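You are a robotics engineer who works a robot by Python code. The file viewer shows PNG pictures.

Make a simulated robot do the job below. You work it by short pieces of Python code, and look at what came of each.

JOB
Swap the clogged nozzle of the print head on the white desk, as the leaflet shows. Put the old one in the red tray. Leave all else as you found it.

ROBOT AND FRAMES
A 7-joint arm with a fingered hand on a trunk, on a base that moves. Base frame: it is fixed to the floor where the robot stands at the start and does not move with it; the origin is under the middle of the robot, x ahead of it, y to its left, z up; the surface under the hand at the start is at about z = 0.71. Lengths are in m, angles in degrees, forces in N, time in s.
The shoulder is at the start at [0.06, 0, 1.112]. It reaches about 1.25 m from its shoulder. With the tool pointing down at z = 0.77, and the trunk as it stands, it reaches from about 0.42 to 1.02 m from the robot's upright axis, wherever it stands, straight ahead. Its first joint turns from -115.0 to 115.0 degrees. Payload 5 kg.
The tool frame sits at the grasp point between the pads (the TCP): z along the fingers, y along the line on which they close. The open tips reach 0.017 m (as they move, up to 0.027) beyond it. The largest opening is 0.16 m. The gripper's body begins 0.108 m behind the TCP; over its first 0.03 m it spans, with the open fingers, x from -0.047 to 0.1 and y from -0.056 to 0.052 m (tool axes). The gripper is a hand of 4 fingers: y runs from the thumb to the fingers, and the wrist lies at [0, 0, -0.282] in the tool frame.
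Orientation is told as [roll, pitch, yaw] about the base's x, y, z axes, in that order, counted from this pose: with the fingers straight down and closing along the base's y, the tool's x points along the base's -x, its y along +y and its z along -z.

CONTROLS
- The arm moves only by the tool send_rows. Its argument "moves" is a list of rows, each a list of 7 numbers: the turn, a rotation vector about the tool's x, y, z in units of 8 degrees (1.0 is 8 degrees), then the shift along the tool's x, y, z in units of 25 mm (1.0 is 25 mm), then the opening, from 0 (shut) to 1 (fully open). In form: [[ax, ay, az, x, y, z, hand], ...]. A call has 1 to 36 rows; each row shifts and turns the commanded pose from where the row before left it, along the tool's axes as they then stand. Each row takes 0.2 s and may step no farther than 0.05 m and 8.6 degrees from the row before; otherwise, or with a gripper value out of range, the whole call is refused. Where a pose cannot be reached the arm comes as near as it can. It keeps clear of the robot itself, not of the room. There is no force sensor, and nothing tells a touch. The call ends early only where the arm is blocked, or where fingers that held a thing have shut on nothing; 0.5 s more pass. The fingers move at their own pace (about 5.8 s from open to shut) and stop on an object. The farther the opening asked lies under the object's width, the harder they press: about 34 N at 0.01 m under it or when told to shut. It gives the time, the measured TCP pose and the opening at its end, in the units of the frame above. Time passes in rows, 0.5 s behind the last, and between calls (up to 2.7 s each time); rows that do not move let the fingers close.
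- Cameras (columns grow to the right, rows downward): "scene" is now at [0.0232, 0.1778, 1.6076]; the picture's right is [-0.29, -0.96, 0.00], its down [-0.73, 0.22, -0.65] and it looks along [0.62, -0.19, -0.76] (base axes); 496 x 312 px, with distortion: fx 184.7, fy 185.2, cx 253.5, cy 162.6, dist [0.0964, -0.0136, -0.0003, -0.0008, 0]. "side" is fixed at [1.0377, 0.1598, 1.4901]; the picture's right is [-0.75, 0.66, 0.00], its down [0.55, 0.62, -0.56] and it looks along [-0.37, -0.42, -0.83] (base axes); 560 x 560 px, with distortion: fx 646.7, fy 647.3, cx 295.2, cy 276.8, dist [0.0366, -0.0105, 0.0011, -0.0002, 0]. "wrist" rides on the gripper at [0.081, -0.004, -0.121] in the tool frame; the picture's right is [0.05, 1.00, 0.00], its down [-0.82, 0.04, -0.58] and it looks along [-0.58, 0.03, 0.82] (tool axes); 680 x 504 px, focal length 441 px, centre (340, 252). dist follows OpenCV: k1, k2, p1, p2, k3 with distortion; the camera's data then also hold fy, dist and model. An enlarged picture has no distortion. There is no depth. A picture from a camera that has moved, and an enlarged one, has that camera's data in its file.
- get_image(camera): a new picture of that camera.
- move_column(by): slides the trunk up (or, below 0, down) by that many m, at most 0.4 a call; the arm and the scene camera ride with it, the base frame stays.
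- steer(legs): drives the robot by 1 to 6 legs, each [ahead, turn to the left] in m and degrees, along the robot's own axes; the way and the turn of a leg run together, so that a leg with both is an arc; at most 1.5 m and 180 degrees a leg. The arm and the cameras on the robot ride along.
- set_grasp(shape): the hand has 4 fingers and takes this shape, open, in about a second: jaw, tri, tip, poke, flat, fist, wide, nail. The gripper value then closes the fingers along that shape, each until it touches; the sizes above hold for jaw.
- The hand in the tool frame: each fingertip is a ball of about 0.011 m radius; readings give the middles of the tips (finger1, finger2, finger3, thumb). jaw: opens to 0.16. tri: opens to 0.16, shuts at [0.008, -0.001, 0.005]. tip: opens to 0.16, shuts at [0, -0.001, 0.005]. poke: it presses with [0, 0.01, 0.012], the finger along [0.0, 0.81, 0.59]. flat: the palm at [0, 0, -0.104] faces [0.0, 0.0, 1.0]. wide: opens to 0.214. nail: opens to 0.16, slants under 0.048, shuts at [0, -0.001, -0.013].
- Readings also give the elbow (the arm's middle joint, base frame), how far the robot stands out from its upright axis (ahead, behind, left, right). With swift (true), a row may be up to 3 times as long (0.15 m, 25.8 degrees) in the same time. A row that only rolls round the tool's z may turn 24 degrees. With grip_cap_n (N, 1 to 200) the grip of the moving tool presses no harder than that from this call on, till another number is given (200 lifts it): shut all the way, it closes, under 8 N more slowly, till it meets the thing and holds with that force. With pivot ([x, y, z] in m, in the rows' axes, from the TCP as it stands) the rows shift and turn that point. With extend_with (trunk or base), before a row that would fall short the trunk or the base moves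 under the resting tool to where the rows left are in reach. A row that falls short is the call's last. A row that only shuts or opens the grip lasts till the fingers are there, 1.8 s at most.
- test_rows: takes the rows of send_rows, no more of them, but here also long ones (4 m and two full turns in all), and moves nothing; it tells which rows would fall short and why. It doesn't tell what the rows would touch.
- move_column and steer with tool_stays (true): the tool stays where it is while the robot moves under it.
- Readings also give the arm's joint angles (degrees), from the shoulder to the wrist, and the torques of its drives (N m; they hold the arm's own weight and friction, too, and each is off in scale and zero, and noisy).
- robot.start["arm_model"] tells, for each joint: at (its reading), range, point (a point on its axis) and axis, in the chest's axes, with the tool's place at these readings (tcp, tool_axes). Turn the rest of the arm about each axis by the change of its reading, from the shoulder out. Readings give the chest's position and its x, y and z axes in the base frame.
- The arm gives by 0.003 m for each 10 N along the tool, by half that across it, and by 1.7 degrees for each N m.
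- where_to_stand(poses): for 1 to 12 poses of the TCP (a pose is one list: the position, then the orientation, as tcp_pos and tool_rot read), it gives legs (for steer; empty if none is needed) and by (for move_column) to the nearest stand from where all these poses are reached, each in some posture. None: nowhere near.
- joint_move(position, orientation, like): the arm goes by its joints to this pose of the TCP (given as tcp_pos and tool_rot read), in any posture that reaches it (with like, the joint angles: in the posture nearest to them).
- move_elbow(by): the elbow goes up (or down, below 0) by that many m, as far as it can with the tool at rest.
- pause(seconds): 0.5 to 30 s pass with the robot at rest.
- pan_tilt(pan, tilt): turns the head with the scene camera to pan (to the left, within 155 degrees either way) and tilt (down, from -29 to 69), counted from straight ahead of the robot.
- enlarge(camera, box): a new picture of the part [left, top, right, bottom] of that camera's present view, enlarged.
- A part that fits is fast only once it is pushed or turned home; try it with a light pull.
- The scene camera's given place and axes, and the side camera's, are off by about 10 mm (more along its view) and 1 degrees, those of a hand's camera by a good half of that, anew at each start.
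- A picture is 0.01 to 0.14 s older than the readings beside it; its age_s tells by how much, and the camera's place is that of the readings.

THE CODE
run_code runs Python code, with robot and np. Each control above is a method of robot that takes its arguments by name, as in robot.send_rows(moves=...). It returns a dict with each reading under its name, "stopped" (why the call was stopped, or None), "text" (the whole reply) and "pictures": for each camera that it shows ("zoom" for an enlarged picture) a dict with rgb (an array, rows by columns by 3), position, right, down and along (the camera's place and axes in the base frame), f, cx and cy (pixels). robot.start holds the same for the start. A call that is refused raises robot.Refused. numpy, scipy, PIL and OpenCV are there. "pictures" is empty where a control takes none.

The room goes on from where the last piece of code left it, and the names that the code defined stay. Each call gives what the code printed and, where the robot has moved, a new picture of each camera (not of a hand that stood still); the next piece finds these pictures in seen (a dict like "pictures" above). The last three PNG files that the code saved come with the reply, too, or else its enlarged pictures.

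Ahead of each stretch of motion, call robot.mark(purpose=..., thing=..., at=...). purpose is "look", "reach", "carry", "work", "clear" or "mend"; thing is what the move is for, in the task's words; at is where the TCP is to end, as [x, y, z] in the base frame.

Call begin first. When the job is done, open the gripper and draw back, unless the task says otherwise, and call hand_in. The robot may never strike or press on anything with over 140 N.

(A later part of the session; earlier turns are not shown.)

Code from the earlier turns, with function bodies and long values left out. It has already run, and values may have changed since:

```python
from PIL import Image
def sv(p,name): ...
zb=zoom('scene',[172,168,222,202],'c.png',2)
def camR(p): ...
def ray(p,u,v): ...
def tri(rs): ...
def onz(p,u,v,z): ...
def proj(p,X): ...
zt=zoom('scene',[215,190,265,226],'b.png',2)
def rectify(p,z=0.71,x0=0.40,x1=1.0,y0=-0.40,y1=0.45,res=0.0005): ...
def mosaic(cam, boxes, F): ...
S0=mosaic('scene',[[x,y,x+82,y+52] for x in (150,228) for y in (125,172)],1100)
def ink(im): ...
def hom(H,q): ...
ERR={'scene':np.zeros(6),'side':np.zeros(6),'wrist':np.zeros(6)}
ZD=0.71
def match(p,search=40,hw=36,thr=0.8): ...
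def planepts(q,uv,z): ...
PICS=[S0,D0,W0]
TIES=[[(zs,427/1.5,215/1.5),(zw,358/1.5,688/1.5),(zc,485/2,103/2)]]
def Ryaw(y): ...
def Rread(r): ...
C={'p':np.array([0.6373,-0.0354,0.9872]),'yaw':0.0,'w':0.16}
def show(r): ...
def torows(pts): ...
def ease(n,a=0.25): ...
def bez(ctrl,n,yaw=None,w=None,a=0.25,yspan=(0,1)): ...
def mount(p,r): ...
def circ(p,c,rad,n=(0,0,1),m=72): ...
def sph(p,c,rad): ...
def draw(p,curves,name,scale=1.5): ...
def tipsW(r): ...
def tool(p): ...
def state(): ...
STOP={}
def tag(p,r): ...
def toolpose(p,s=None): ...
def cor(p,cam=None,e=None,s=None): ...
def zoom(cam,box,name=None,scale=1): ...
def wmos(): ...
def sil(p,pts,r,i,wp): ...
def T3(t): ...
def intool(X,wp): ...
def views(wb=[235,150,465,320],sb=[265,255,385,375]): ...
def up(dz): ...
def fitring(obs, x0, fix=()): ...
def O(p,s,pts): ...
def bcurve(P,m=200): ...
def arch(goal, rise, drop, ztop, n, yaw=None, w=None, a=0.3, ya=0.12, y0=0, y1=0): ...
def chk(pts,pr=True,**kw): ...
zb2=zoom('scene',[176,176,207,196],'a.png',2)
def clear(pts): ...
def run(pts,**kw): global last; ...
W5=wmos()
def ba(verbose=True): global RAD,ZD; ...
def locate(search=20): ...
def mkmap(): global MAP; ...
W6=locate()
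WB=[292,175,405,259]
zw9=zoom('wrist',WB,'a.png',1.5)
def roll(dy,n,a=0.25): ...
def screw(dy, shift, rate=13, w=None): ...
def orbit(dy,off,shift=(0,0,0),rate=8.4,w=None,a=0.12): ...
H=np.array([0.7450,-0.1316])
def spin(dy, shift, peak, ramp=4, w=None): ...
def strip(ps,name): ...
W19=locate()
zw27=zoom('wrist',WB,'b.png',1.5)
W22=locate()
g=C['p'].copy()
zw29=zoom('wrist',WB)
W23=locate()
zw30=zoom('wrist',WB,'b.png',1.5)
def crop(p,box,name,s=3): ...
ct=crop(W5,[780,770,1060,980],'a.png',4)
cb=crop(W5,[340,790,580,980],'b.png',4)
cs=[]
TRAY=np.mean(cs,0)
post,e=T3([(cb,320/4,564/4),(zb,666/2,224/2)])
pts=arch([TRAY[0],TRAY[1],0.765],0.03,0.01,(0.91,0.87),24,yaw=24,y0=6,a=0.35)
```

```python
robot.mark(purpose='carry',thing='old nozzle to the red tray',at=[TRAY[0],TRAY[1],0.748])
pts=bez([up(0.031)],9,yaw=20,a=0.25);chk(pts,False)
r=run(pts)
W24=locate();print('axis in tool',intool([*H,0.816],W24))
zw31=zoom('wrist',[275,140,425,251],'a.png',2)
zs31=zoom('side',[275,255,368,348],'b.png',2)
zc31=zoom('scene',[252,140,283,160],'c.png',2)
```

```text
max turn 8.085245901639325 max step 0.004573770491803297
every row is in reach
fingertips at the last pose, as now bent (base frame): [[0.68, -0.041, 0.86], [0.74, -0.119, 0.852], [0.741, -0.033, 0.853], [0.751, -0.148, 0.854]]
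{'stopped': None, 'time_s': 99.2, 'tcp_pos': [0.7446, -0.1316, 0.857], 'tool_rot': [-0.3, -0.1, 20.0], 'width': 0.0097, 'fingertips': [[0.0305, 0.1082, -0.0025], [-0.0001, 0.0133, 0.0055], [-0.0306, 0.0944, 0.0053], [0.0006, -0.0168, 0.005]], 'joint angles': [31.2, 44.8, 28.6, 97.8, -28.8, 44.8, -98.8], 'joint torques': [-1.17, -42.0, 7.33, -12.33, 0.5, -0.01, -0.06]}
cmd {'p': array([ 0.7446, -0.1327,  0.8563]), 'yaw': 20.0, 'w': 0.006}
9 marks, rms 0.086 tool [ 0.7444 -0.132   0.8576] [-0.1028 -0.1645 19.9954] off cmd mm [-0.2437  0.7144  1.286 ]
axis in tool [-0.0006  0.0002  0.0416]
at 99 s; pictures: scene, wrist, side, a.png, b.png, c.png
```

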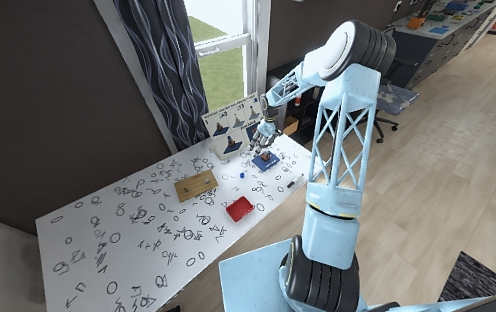

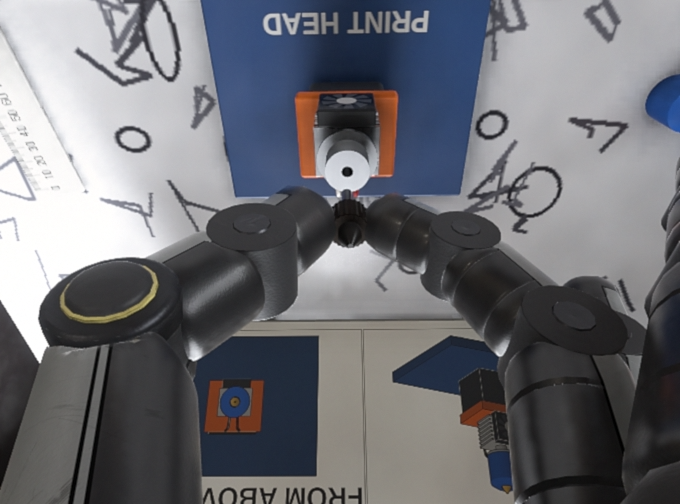

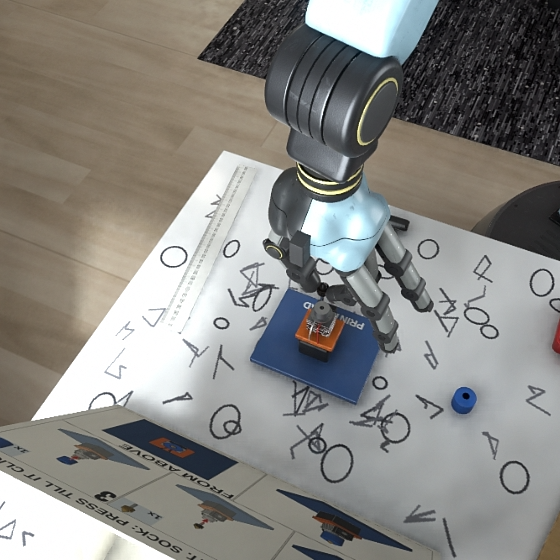

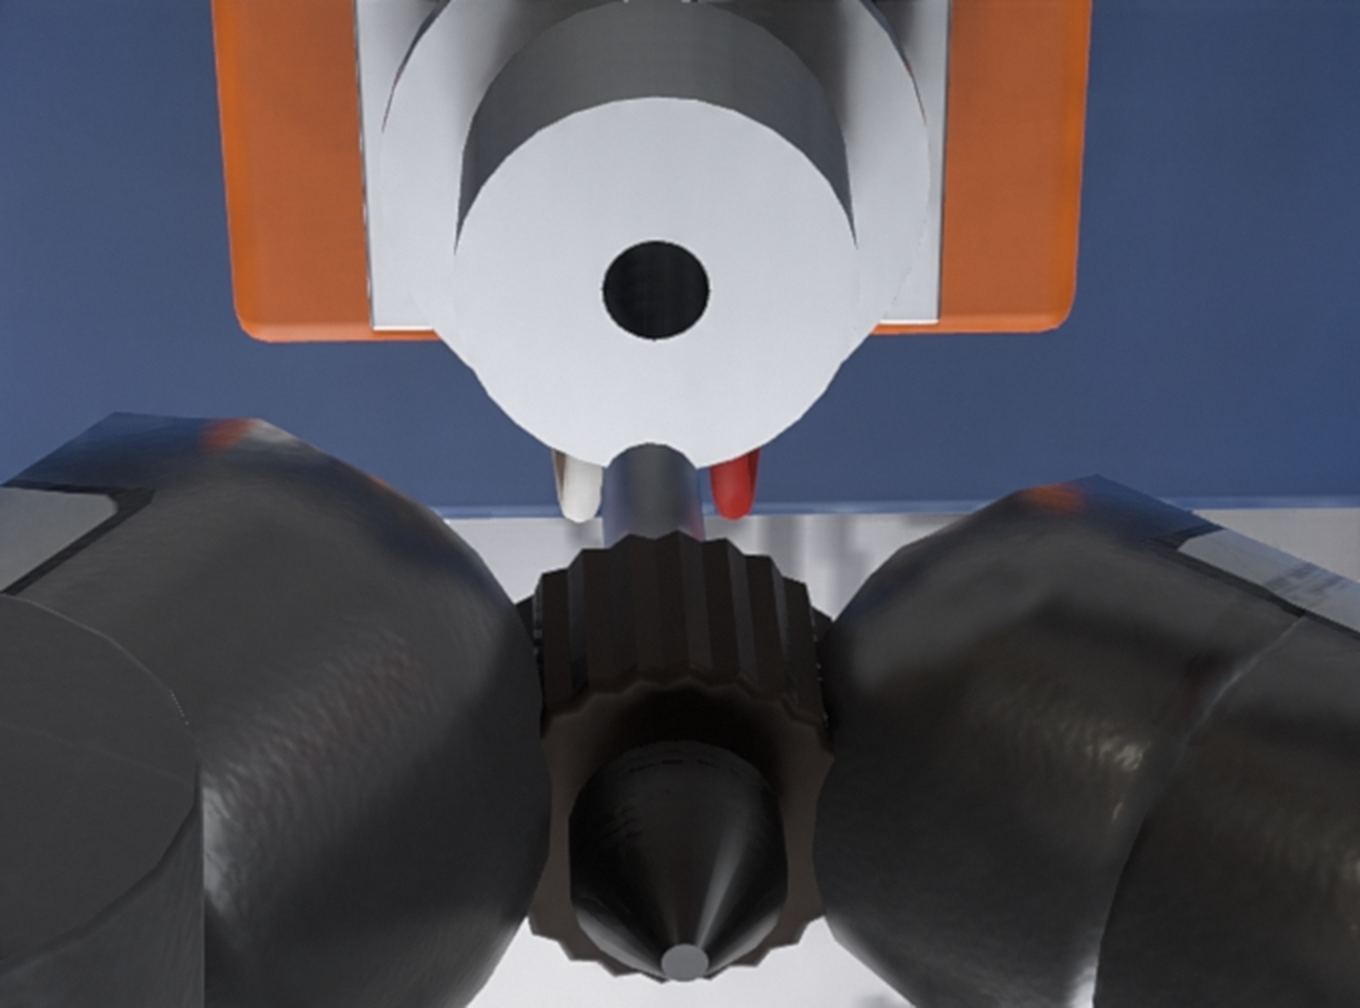

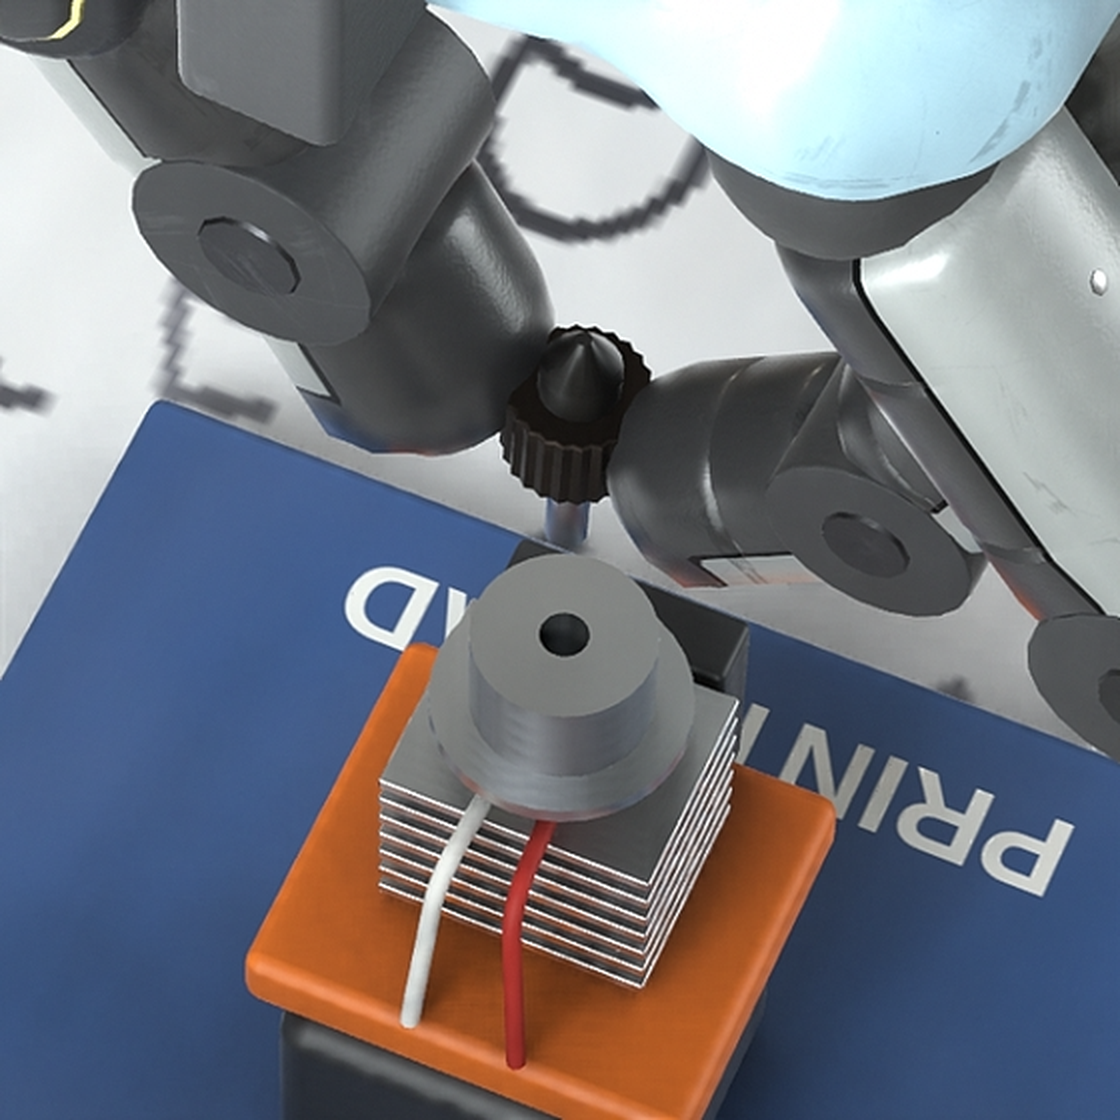

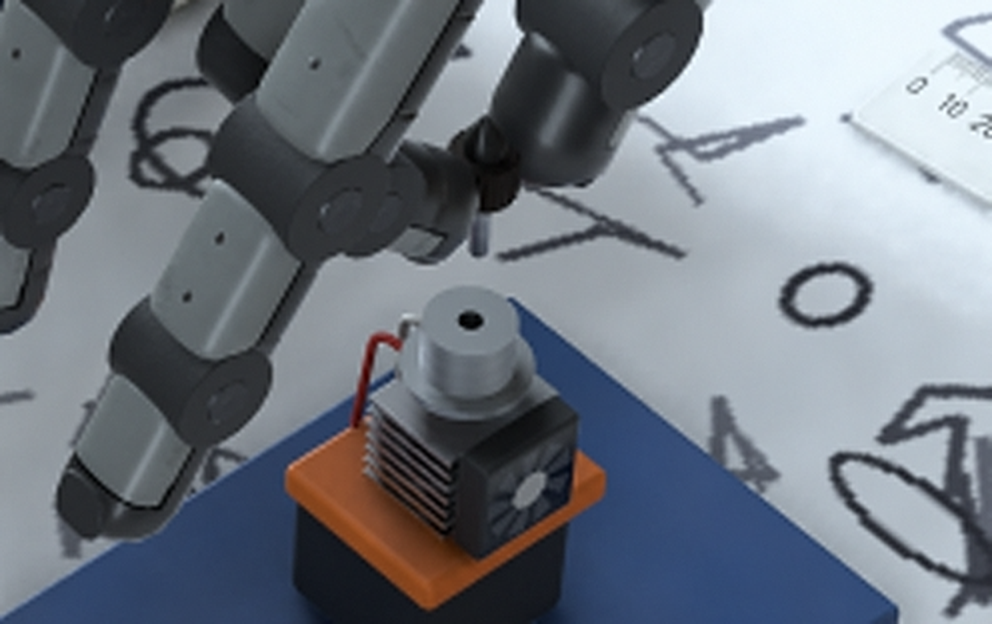

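```python
HOLE,e=T3([(zw31,656/2,290/2),(zs31,564/2,634.5/2)]);print('hole',HOLE,e)
print(fitring(O(zw31,2,[(602,290),(710,290),(656,240),(656,340)])+O(zs31,2,[(539,634),(589,635),(564,613),(564,656)]),[*H,0.809,0.0025]))
nt,e=T3([(zw31,686/2,962/2),(zs31,586/2,337/2)]);print('tip',nt,e,intool(nt,zw31))
se=fitring(O(zw31,2,[(652,443),(617,456),(686,457)])+O(zs31,2,[(564,552),(548,543),(582,546)]),[*H,0.826,0.002],fix=(3,));print(se,intool(se[0][:3],zw31))
print('len',np.linalg.norm(nt-se[0][:3]))
pts=arch([TRAY[0],TRAY[1],0.752],0.001,0.012,(0.885,0.86),19,yaw=24,a=0.3);chk(pts,False)
r=run(pts)
W25=locate()
zw32=zoom('wrist',[275,140,425,251],'a.png',1.5)
zt3=zoom('scene',[215,190,265,226],'c.png',2)
```

```text
hole [ 0.7452 -0.1317  0.8085] [1.2571678454937454e-05, 1.25716784549681e-05]
(array([ 0.7452, -0.1317,  0.8085,  0.0025]), array([ 0.02, -0.01,  0.02,  0.03, -0.03, -0.  , -0.01, -0.01]))
tip [ 0.7448 -0.131   0.8631] [7.885549843198337e-05, 7.885549843191638e-05] [-0.0008  0.0007 -0.0055]
(array([ 0.7454, -0.1319,  0.8273,  0.002 ]), array([-0.01,  0.05, -0.06, -0.  , -0.04,  0.06])) [-0.0009 -0.0002  0.0303]
len 0.03577327346810804
max turn 0.23874345549738507 max step 0.031792541544587605
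every row is in reach
fingertips at the last pose, as now bent (base frame): [[0.392, 0.198, 0.756], [0.457, 0.125, 0.747], [0.452, 0.21, 0.748], [0.47, 0.096, 0.749]]
{'stopped': None, 'time_s': 103.5, 'tcp_pos': [0.4621, 0.1113, 0.7534], 'tool_rot': [0.0, 0.0, 24.0], 'width': 0.0097, 'fingertips': [[0.0305, 0.1082, -0.0025], [-0.0001, 0.0133, 0.0055], [-0.0306, 0.0944, 0.0053], [0.0006, -0.0168, 0.005]], 'joint angles': [-7.9, 36.6, 8.4, 138.2, -41.9, 7.5, -57.6], 'joint torques': [-1.72, -32.29, 2.51, -4.52, 0.36, -0.21, -0.25]}
cmd {'p': array([0.4624, 0.111 , 0.752 ]), 'yaw': 24.0, 'w': 0.006}
6 marks, rms 0.046 tool [0.4637 0.1109 0.7534] [ 0.0119  0.0183 24.0047] off cmd mm [ 1.3624 -0.041   1.4452]
at 104 s; pictures: scene, wrist, side, a.png, c.png
```

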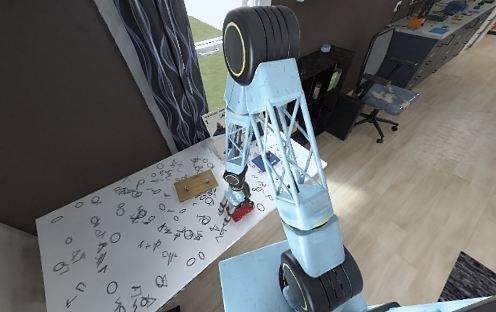

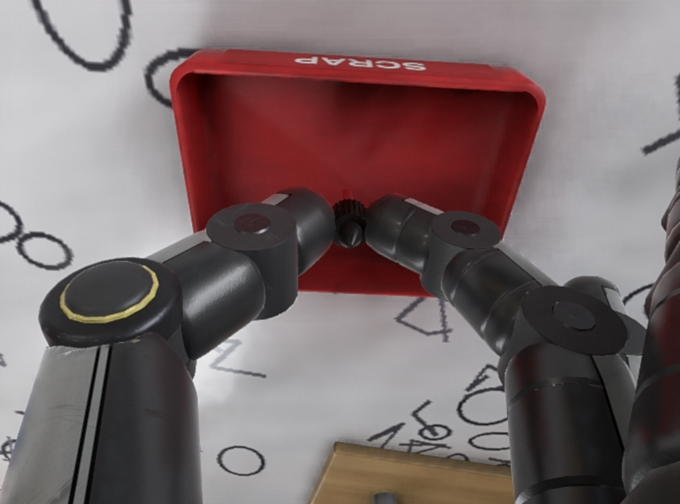

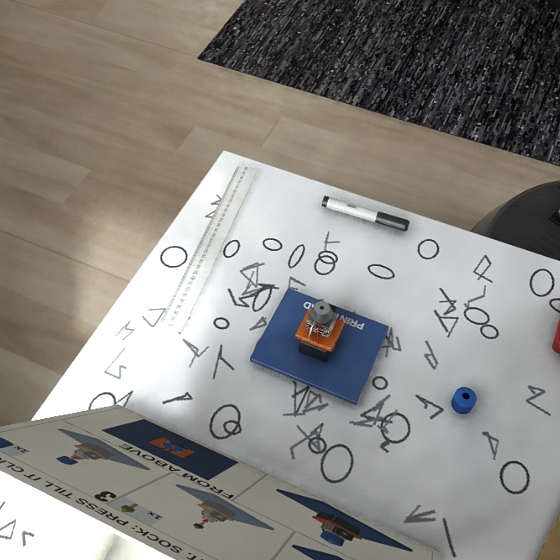

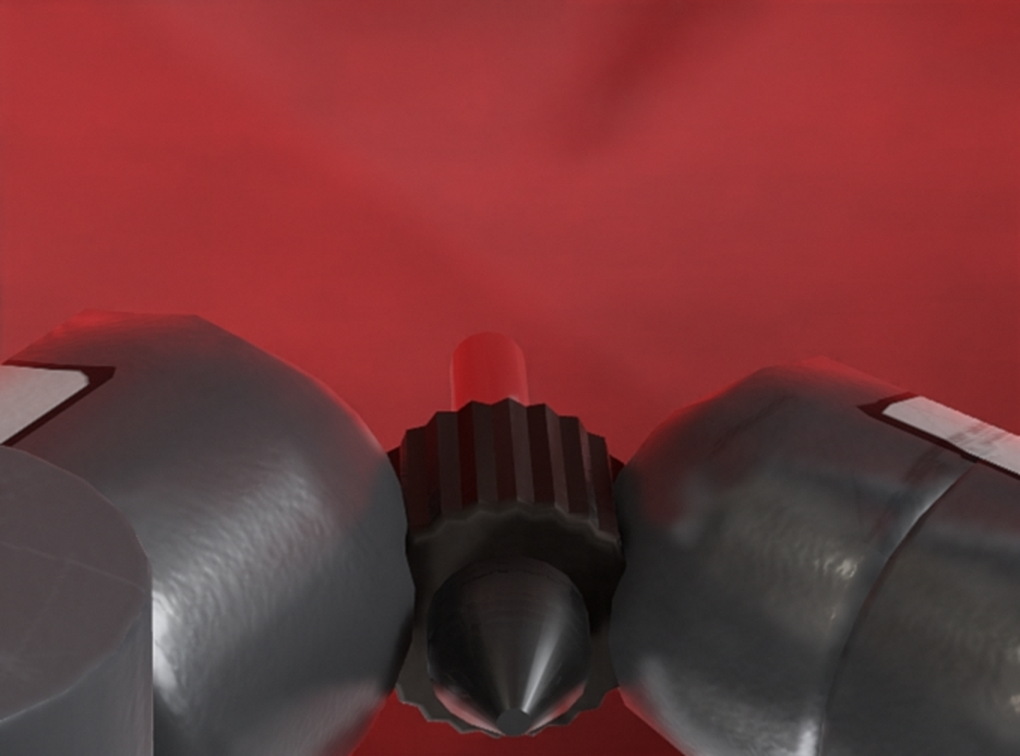

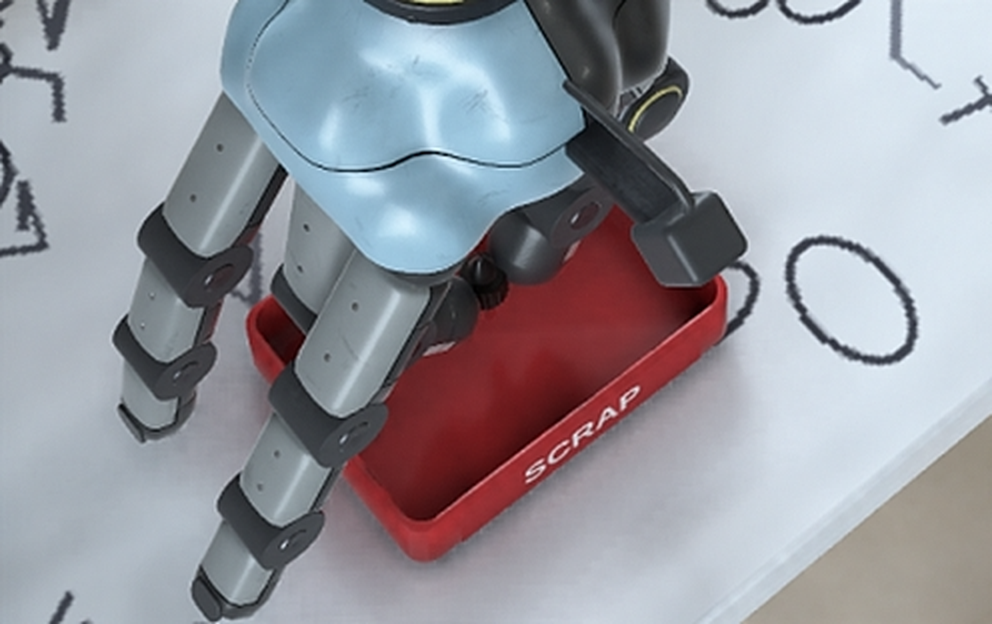

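```python
r=run(bez([up(-0.0102)],4,a=0.3))
robot.mark(purpose='clear',thing='old nozzle in the red tray',at=list(map(float,C['p'])))
r=run([(C['p'].copy(),C['yaw'],0.028)])
zw33=zoom('wrist',[150,30,570,341],'a.png',1.5)
NEW=np.array([0.6500,0.3673])
pts=arch([*(NEW-[0.0005,0.0003]),0.776],0.02,0.004,(0.83,0.83),16,yaw=60,y0=2,a=0.35);chk(pts)
```

```text
{'stopped': None, 'time_s': 104.7, 'tcp_pos': [0.4631, 0.1122, 0.7437], 'tool_rot': [0.0, 0.0, 24.0], 'width': 0.0097, 'fingertips': [[0.0305, 0.1082, -0.0025], [-0.0001, 0.0133, 0.0055], [-0.0306, 0.0944, 0.0053], [0.0006, -0.0168, 0.005]], 'joint angles': [-9.6, 37.9, 6.5, 137.9, -42.4, 6.0, -57.1], 'joint torques': [-1.87, -31.72, 1.97, -4.07, 0.46, -0.05, -0.04]}
cmd {'p': array([0.4624, 0.111 , 0.7418]), 'yaw': 24.0, 'w': 0.006}
{'stopped': None, 'time_s': 106.4, 'tcp_pos': [0.4633, 0.1123, 0.7434], 'tool_rot': [0.0, 0.0, 24.0], 'width': 0.0288, 'fingertips': [[0.0298, 0.1243, -0.015], [0.0008, 0.0246, 0.0068], [-0.0297, 0.1216, -0.0124], [-0.0002, -0.028, 0.0041]], 'joint angles': [-9.6, 37.9, 6.5, 137.9, -42.4, 5.9, -57.0], 'joint torques': [-1.72, -32.76, 1.5, -4.46, 0.47, -0.09, -0.15]}
cmd {'p': array([0.4624, 0.111 , 0.7418]), 'yaw': 24.0, 'w': 0.028}
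max turn 2.907692307692315 max step 0.035554215905257286
[0.4624 0.111  0.745 ] 24.0 0.028
[0.4624 0.111  0.7545] 24.0 0.028
[0.4634 0.1123 0.7701] 24.9 0.028
[0.4721 0.1243 0.7862] 27.5 0.028
[0.4874 0.1452 0.7982] 30.4 0.028
[0.5074 0.1725 0.8068] 33.3 0.028
[0.5281 0.2009 0.812 ] 36.2 0.028
[0.549  0.2295 0.8148] 39.1 0.028
[0.57   0.2582 0.8155] 42.0 0.028
[0.591  0.2869 0.8141] 44.9 0.028
[0.6114 0.3149 0.8104] 47.8 0.028
[0.628  0.3375 0.8048] 50.7 0.028
[0.6403 0.3544 0.7974] 53.6 0.028
[0.6478 0.3646 0.788 ] 56.5 0.028
[0.6495 0.367  0.7792] 59.1 0.028
[0.6495 0.367  0.776 ] 60.0 0.028
every row is in reach
fingertips at the last pose, as now bent (base frame): [[0.528, 0.404, 0.792], [0.628, 0.38, 0.771], [0.559, 0.455, 0.789], [0.673, 0.355, 0.773]]
at 106 s; pictures: scene, wrist, side, a.png
```

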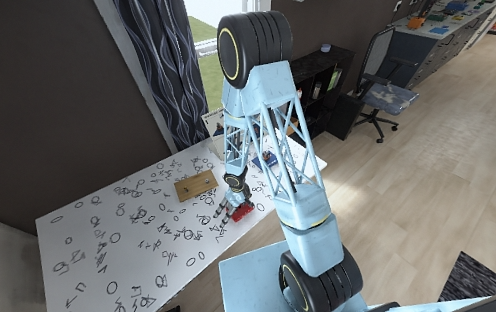

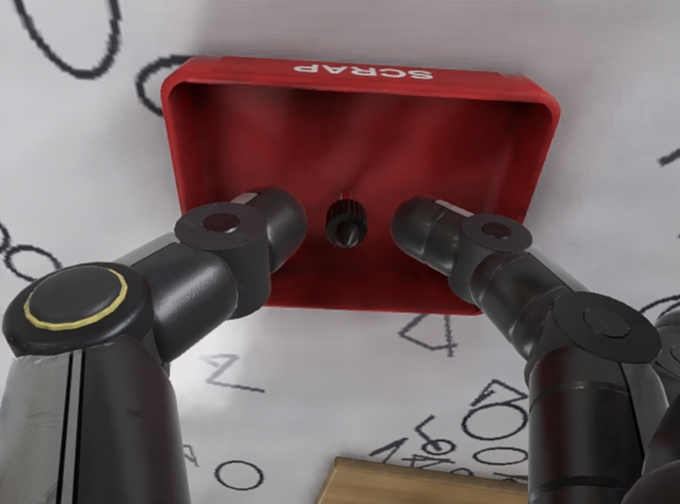

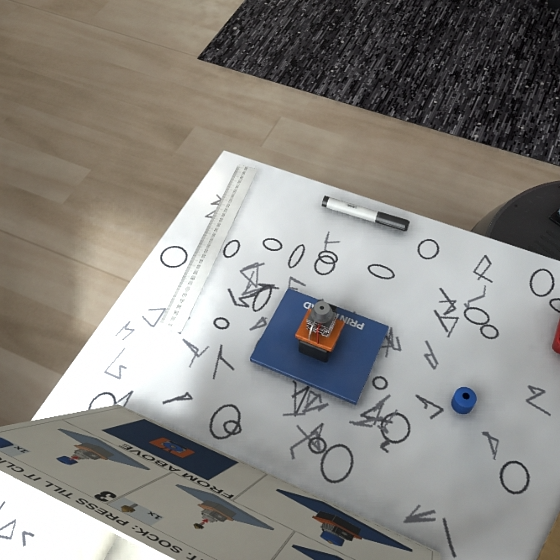

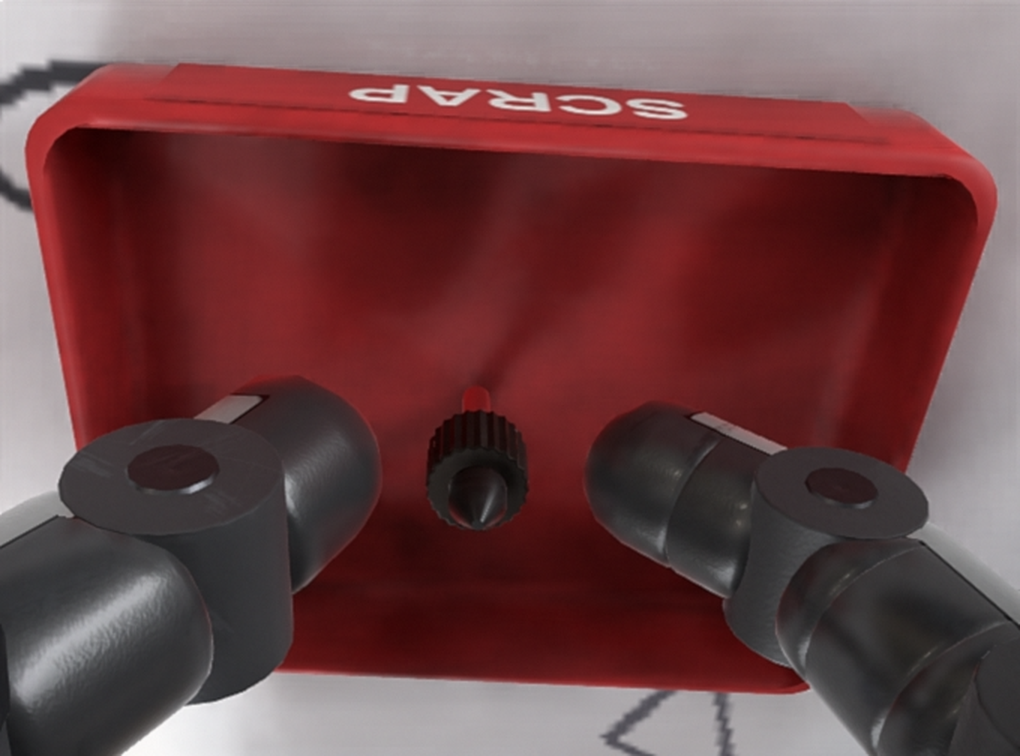

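```python
robot.mark(purpose='reach',thing='new nozzle',at=[NEW[0],NEW[1],0.753])
pts=arch([*(NEW-[0.0005,0.0003]),0.778],0.03,0.004,(0.83,0.83),17,yaw=60,y0=3,a=0.35);chk(pts,False)
r=run(pts)
W26=locate();print(W26['obs'].keys())
zw34=zoom('wrist',[275,130,425,241],'a.png',2)
```

```text
max turn 2.907692307692315 max step 0.034032602667006466
every row is in reach
fingertips at the last pose, as now bent (base frame): [[0.528, 0.404, 0.794], [0.628, 0.38, 0.773], [0.559, 0.455, 0.791], [0.673, 0.354, 0.775]]
{'stopped': None, 'time_s': 110.2, 'tcp_pos': [0.6507, 0.3682, 0.779], 'tool_rot': [0.0, 0.2, 59.9], 'width': 0.0288, 'fingertips': [[0.0298, 0.1243, -0.015], [0.0008, 0.0246, 0.0068], [-0.0304, 0.125, -0.0148], [-0.0002, -0.028, 0.0041]], 'joint angles': [-8.9, 53.1, 32.6, 97.6, -40.4, 42.0, -87.5], 'joint torques': [-1.87, -43.92, 8.47, -10.06, 0.38, -0.18, -0.08]}
cmd {'p': array([0.6495, 0.367 , 0.778 ]), 'yaw': 60.0, 'w': 0.028}
1 marks, rms 0.044 tool [0.6504 0.3647 0.7784] [-0.0201  0.2169 59.9355] off cmd mm [ 0.8555 -2.2843  0.3804]
dict_keys([33])
at 110 s; pictures: scene, wrist, side, a.png
```

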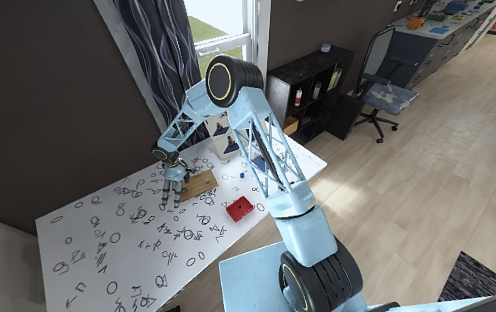

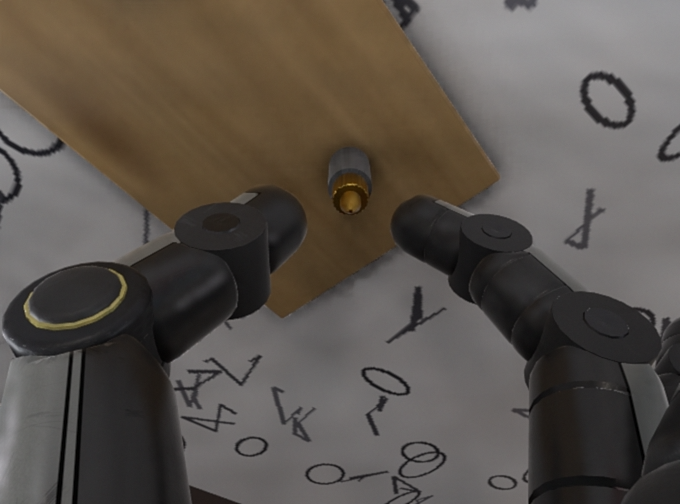

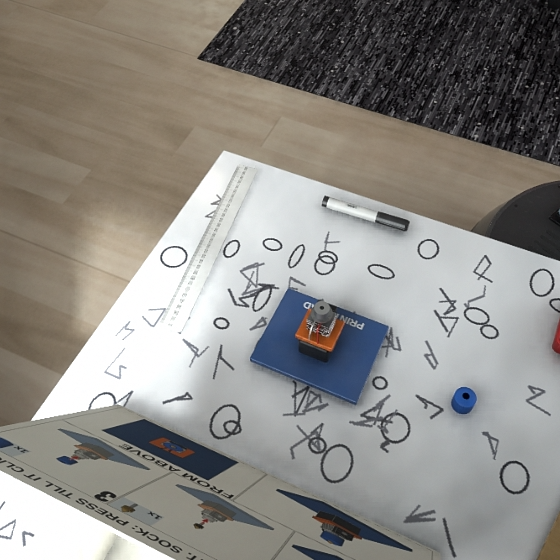

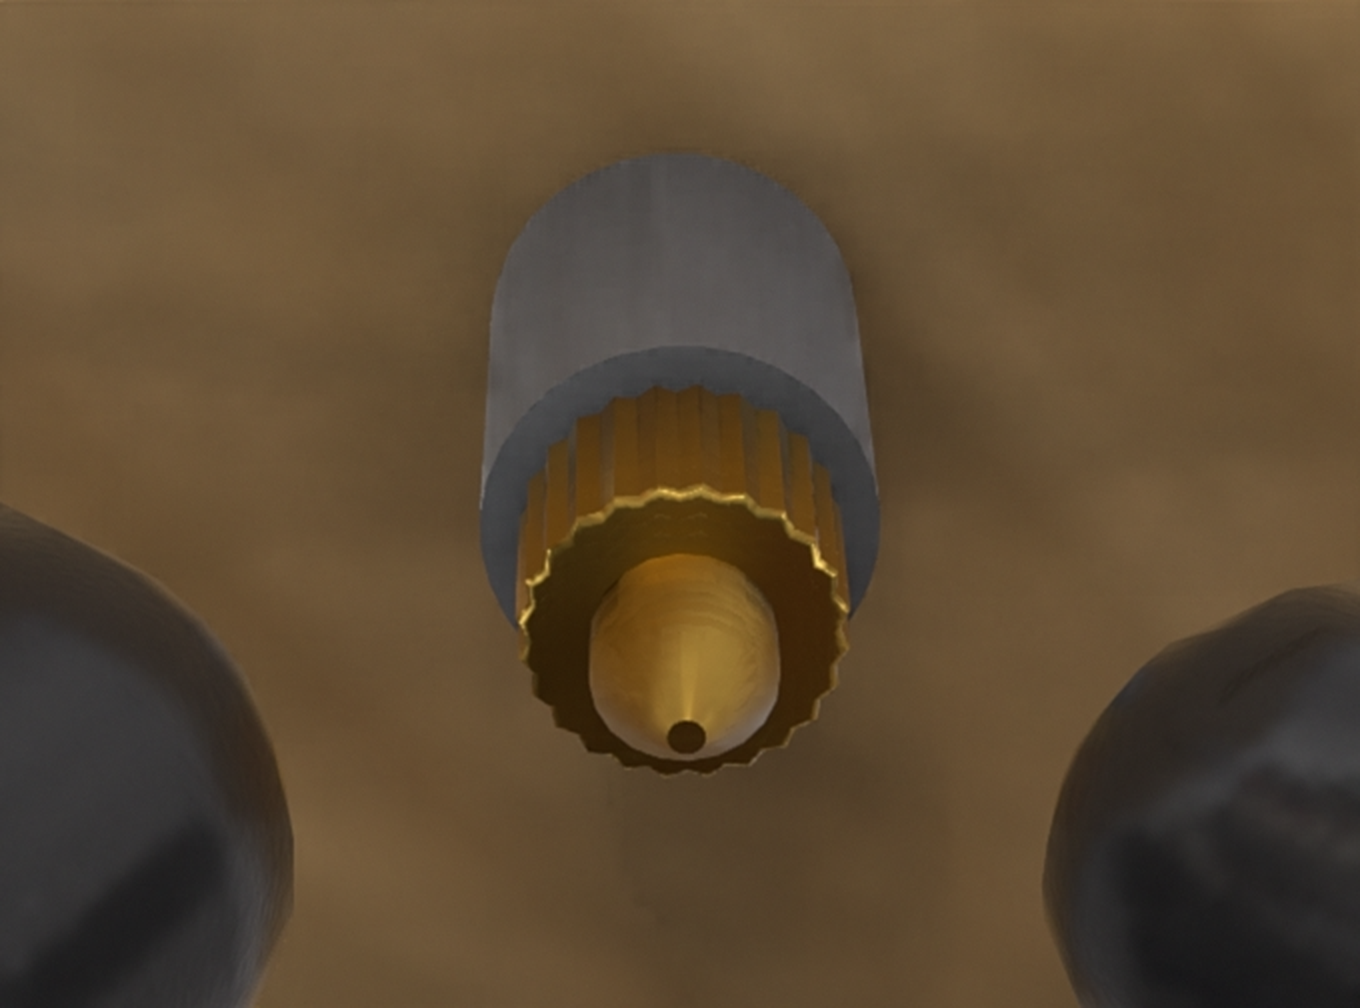

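```python
STOP[zw34['stop']]=np.zeros(6)
X,e=T3([(zw34,686.5/2,736.5/2),(zb2,281/2,341/2)]);print(X,e,intool(X,zw34))
def teeth(p,s,pts,z0,r=None):
    x=fitring(O(p,s,pts),[*toolpose(p)[0][:2],z0,r or 0.007],fix=(3,) if r else (2,));return x,intool(x[0][:3],p)
# tooth radius from the old nozzle at known height
print(teeth(zw9,1.5,[(312,484),(314,528),(330,568),(355,603),(393,631),(616,628),(653,599),(678,562),(693,520),(694,477),(484,659),(530,658)],0.8186))
T=[(519,659),(518,622),(532,696),(554,726),(586,751),(625,768),(667,776),(709,776),(751,766),(787,746),(817,719),(839,687),(849,650),(849,612)]
print(teeth(zw34,2,T,0.7502));print(teeth(zw34,2,T,0.7502,0.007))
for z in(0.7585,0.7597,0.761):print(intool(onz(cor(zw34),686.5/2-.5,736.5/2-.5,z),zw34))
```

```text
[0.6496 0.3683 0.7618] [0.001312788333016195, 0.0013127883330163181] [0.0004 0.001  0.0172]
((array([ 0.7451, -0.1321,  0.8186,  0.0072]), array([ 0.  ,  0.  , -0.03,  0.03, -0.01, -0.  ,  0.02, -0.03, -0.01,  0.01, -0.  ,  0.  ])), array([-0.0004, -0.0002,  0.0028]))
((array([0.651 , 0.3712, 0.7502, 0.0071]), array([ 0.02, -0.04,  0.05,  0.04, -0.  , -0.06, -0.08, -0.01,  0.05,  0.01,  0.02,  0.06, -0.02, -0.04])), array([-0.0029,  0.0012,  0.0288]))
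((array([0.6504, 0.3697, 0.7532, 0.007 ]), array([ 0.02, -0.04,  0.05,  0.04, -0.  , -0.06, -0.07, -0.01,  0.05,  0.01,  0.02,  0.05, -0.02, -0.04])), array([-0.0012,  0.0011,  0.0258]))
[-0.0031  0.0012  0.0205]
[-0.0024  0.0011  0.0193]
[-0.0016  0.0011  0.018 ]
at 110 s; pictures: none, as the robot has not moved
```

```python
rectify.__defaults__=(0.71,0.40,1.0,-0.40,0.65,0.0005)
a,am,aH=rectify(cor(S0),ZD);b,bm,bH=rectify(cor(W26),ZD)
Image.fromarray(np.hstack([a[:1100,:800],b[:1100,:800]])).save('a.png')
```

```text
at 110 s; pictures: a.png
```

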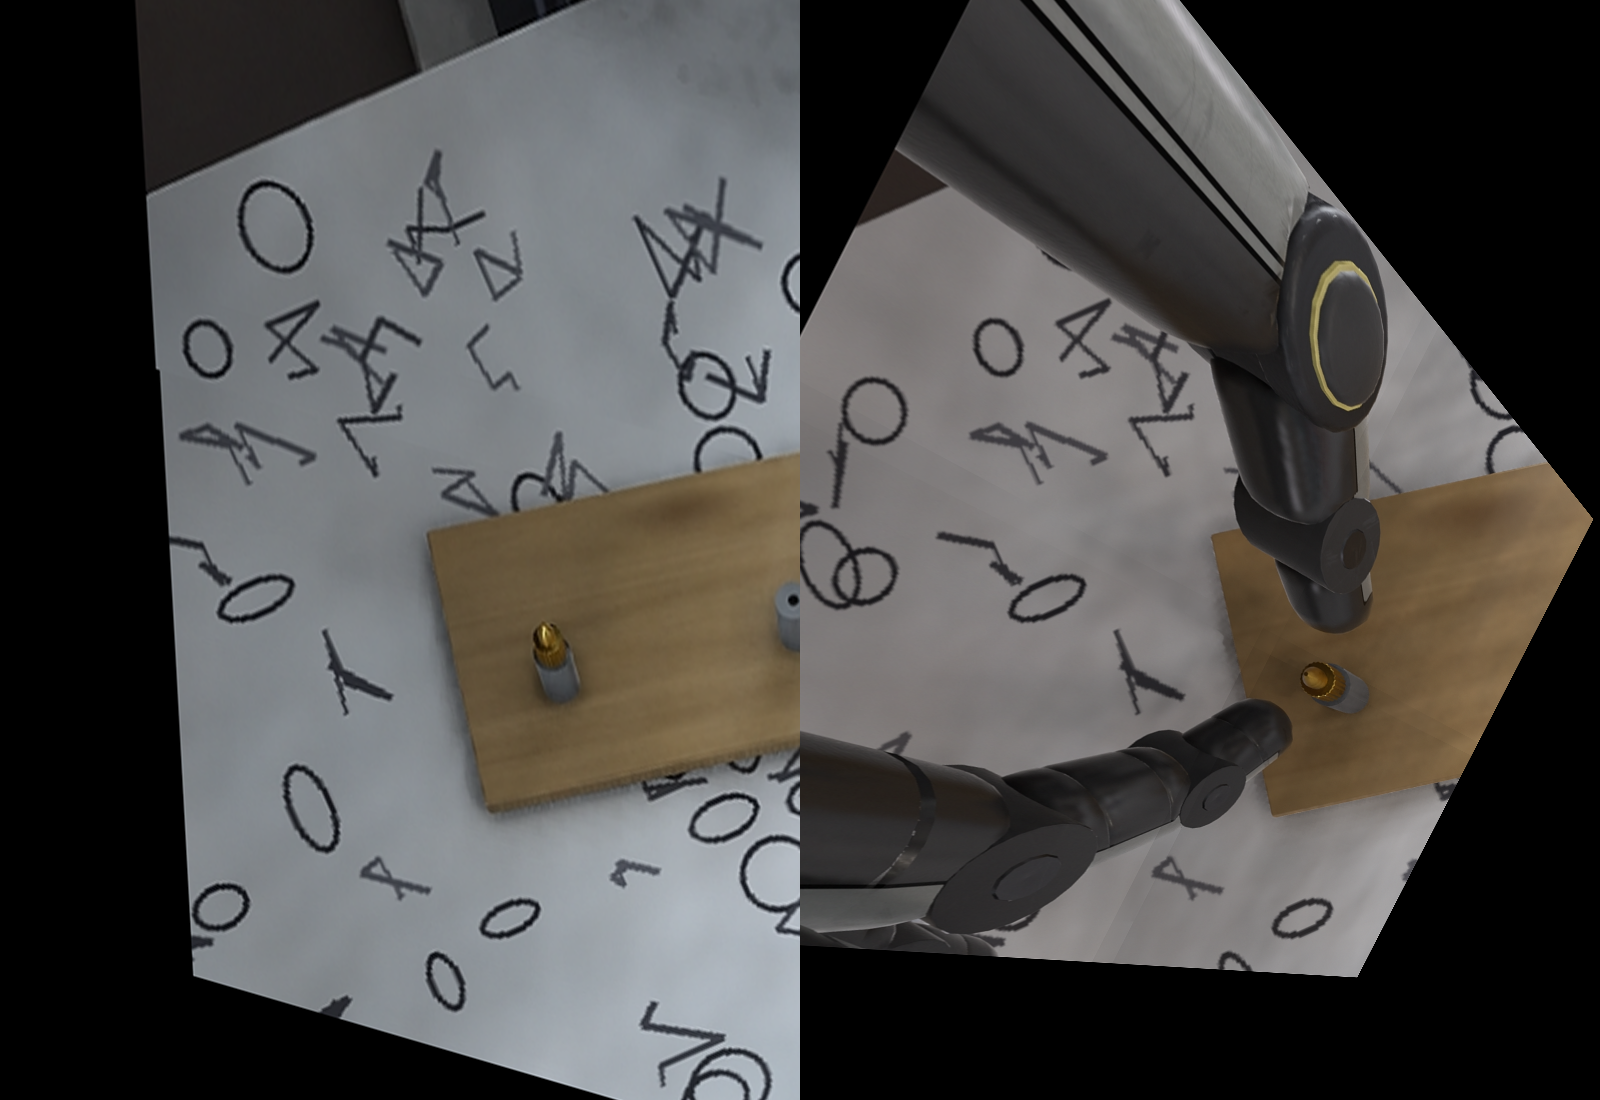

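```python
import copy,time
OLD=(copy.deepcopy(ERR),copy.deepcopy(STOP),ZD)
for j,q in enumerate([(207,348),(293,340),(372,355),(372,435),(225,448),(290,448),(256,598),(352,675),(395,878)]): S0['obs'][100+j]=hom(aH,np.array(q,float))[0]
print(match(W26,search=20,hw=34),match(W25,search=20,hw=30))
PICS+= [W25,W26,W24,W22,W19,W6]
TIES.append([(zw34,686.5/2,736.5/2),(zb2,281/2,341/2)]);TIES.append([(zw31,656/2,290/2),(zs31,564/2,634.5/2)]);TIES[0].append((zw9,506/1.5,638/1.5))
t0=time.time();ba();print(time.time()-t0);mkmap()
for t in TIES: X,e=T3(t);print(X,np.array(e)*1000)
X,e=T3(TIES[1]);print('new tip in tool',intool(X,zw34),'tool',toolpose(zw34)[0])
print('post',T3([(cb,320/4,564/4),(zb,666/2,224/2)]))
tz=T3(TIES[0])[0][2]
print(teeth(zw9,1.5,[(312,484),(314,528),(330,568),(355,603),(393,631),(616,628),(653,599),(678,562),(693,520),(694,477),(484,659),(530,658)],tz-0.0092)[0][0][3]*1000, teeth(zw34,2,T,X[2]-0.0092)[0][0][3]*1000,teeth(zw34,2,T,X[2]-0.0092)[1])
```

```text
9 6
rms mm 0.06153364800669099 ZD 0.7089582944709756 rad [0.0103 0.0124] sil [-0.3 -0.1  0.2 -0.9 -0.4 -0.4  0.   0.3  0.5  0.5 -0.1  0.7  0.7  0.7 -0.4  0.1  0.7 -0.6 -0.6 -0.5  0. ]
scene [ 0.3071 -0.0772 -0.7153] [  6.3441   2.2718 -18.2228]
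side [-0.0095 -0.3677  0.5031] [-0.8029 -2.0673 14.6525]
wrist [-0.4628 -0.2502  0.0234] [-2.6972  1.1296 -1.119 ]
0.0 [0.1159 0.0459 0.0188] [0.0651 0.0045 0.6581]
4.5 [-0.0396 -0.0006  0.056 ] [0.0992 0.3716 0.8254]
6.2 [-0.0302  0.0309 -0.0225] [-0.3564 -0.0724  0.0385]
14.4 [-0.0865  0.0412  0.0068] [ 0.1554  0.8489 -0.3428]
18.1 [-0.0476  0.0248  0.0188] [0.2594 0.2967 0.3228]
23.2 [ 0.1408 -0.0724  0.039 ] [ 0.0481 -0.8657 -0.4929]
24.6 [-0.0036 -0.0427 -0.0999] [ 0.9906  0.1857 -0.7508]
73.0 [-0.0706 -0.0141 -0.0293] [-0.6371  0.1206  0.2171]
89.6 [ 0.0037 -0.0125 -0.0734] [-0.4191 -0.1026 -0.9225]
99.2 [ 0.1519 -0.0014  0.006 ] [ 0.0885 -0.3037  0.8773]
103.5 [-0.0281 -0.0023  0.0331] [ 0.3932  0.661  -0.1943]
110.2 [-0.0804  0.0665  0.0305] [-0.5021 -1.3584 -0.1629]
3.505849599838257
[ 0.7453 -0.1324  0.8279] [0.4494 0.5969 0.3489 0.089  0.1453 0.1994 0.221 ]
[0.651  0.3701 0.7575] [0.1008 0.1008]
[ 0.7454 -0.1321  0.8086] [0.0189 0.0189]
new tip in tool [-0.0034  0.0009  0.0213] tool [0.6502 0.3668 0.7788]
post (array([0.6762, 0.2524, 0.74  ]), [0.00014466310637748615, 0.00014466310637763018])
7.207087008226838 7.254096477744922 [-0.0035  0.001   0.0305]
at 110 s; pictures: none, as the robot has not moved
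```

```python
HOLE=T3(TIES[2])[0];H=HOLE[:2].copy();TIP0=T3(TIES[0])[0]
g=C['p']+Ryaw(C['yaw'])@np.array([-0.0029,0.0006,0]);g[2]=0.7515
r=run(bez([[*g[:2],0.772],g],5,w=0.024,a=0.3))
W27=locate()
zw35=zoom('wrist',WB,'a.png',1.5)
for z in (0.7575,0.7586,0.7595):
    Xz=onz(cor(zw34),686.5/2-.5,736.5/2-.5,z);print(z,proj(cor(zw35),Xz)*1.5,intool(Xz,zw35))
```

```text
{'stopped': None, 'time_s': 111.4, 'tcp_pos': [0.6504, 0.3703, 0.7524], 'tool_rot': [0.0, 0.2, 59.9], 'width': 0.0236, 'fingertips': [[0.0302, 0.1253, -0.0144], [0.0, 0.022, 0.0068], [-0.0304, 0.125, -0.0148], [0.0002, -0.0248, 0.0039]], 'joint angles': [-10.1, 55.3, 31.3, 96.7, -41.5, 40.4, -86.6], 'joint torques': [-1.99, -44.94, 8.88, -10.01, 0.37, -0.04, -0.04]}
cmd {'p': array([0.6504, 0.3698, 0.7515]), 'yaw': 60.0, 'w': 0.024}
8 marks, rms 0.065 tool [0.6507 0.3701 0.7527] [ 0.0181  0.2561 59.8755] off cmd mm [0.316  0.2752 1.2289]
0.7575 [514.4341 612.998 ] [-0.0001 -0.0002 -0.0048]
0.7586 [514.2869 615.6074] [ 0.0006 -0.0003 -0.0059]
0.7595 [514.1644 617.7773] [ 0.0011 -0.0003 -0.0068]
at 111 s; pictures: scene, wrist, side, a.png
```

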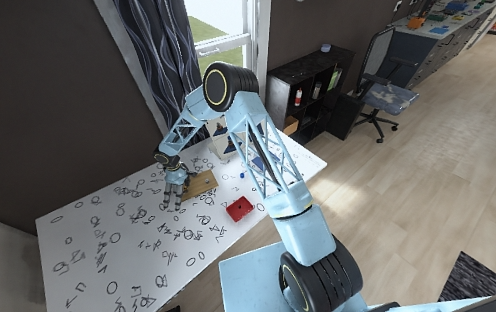

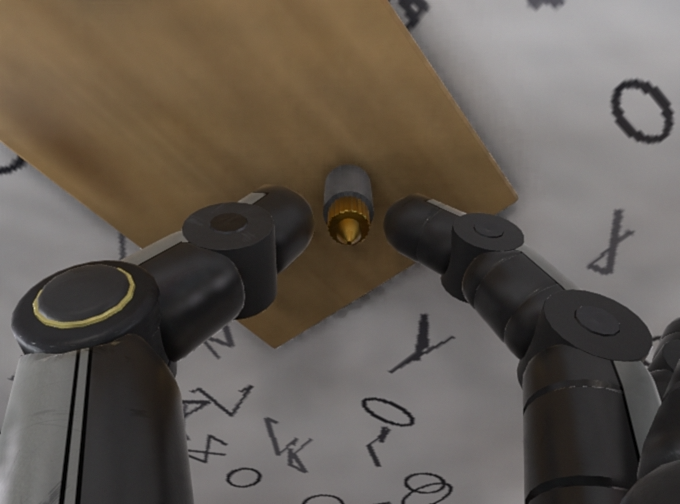

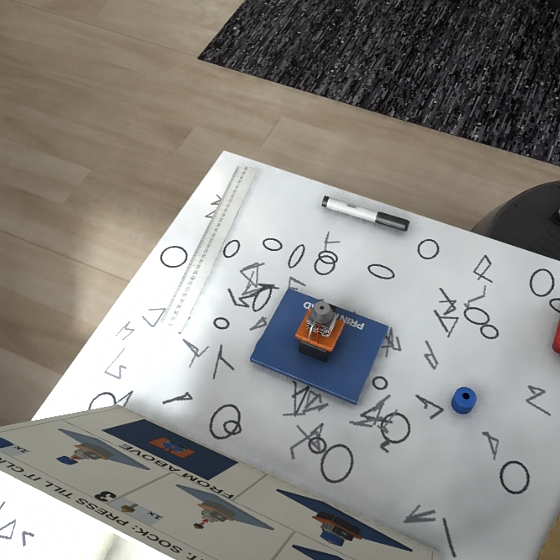

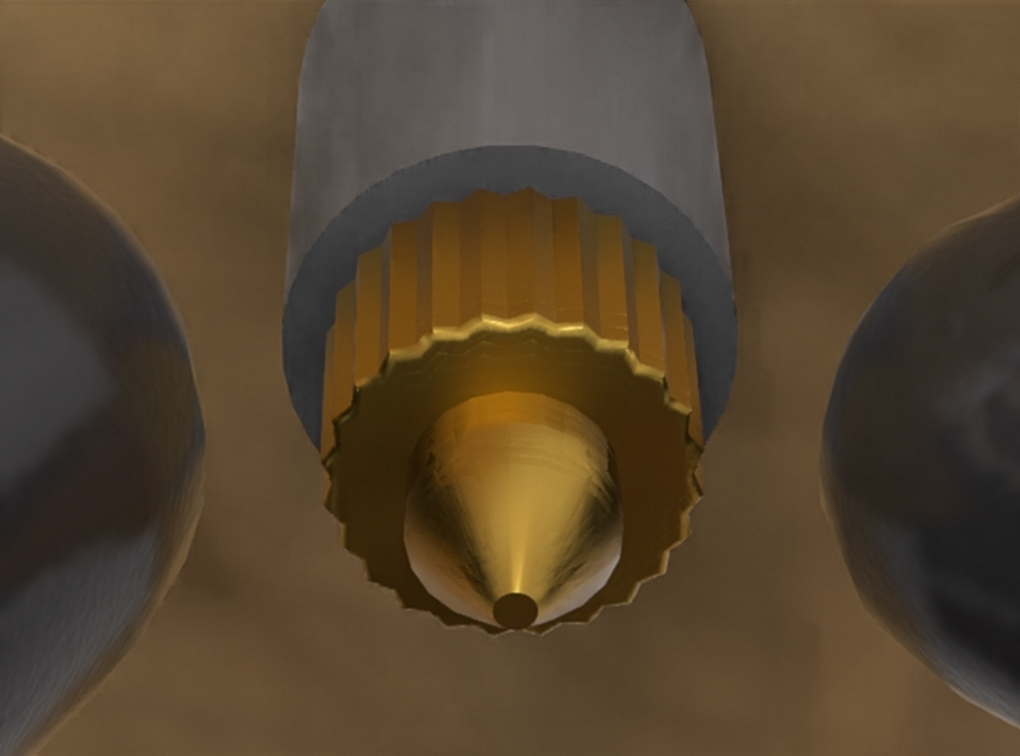

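```python
g=C['p']+Ryaw(C['yaw'])@np.array([0.0007,0,0.0005])
r=run([(g,C['yaw'],0.020),(g,C['yaw'],0.006)],grip_cap_n=16)
zw36=zoom('wrist',WB,'a.png',1.5)
```

```text
{'stopped': None, 'time_s': 112.9, 'tcp_pos': [0.6501, 0.37, 0.7525], 'tool_rot': [0.0, 0.2, 59.9], 'width': 0.0127, 'fingertips': [[0.0299, 0.115, -0.0062], [-0.0007, 0.0137, 0.0061], [-0.0297, 0.114, -0.006], [-0.0001, -0.0174, 0.0028]], 'joint angles': [-10.1, 55.3, 31.2, 96.9, -41.5, 40.3, -86.6], 'joint torques': [-0.86, -44.01, 8.36, -10.62, 0.33, -0.01, -0.08]}
cmd {'p': array([0.6501, 0.3692, 0.751 ]), 'yaw': 60.0, 'w': 0.006}
at 113 s; pictures: scene, wrist, side, a.png
```

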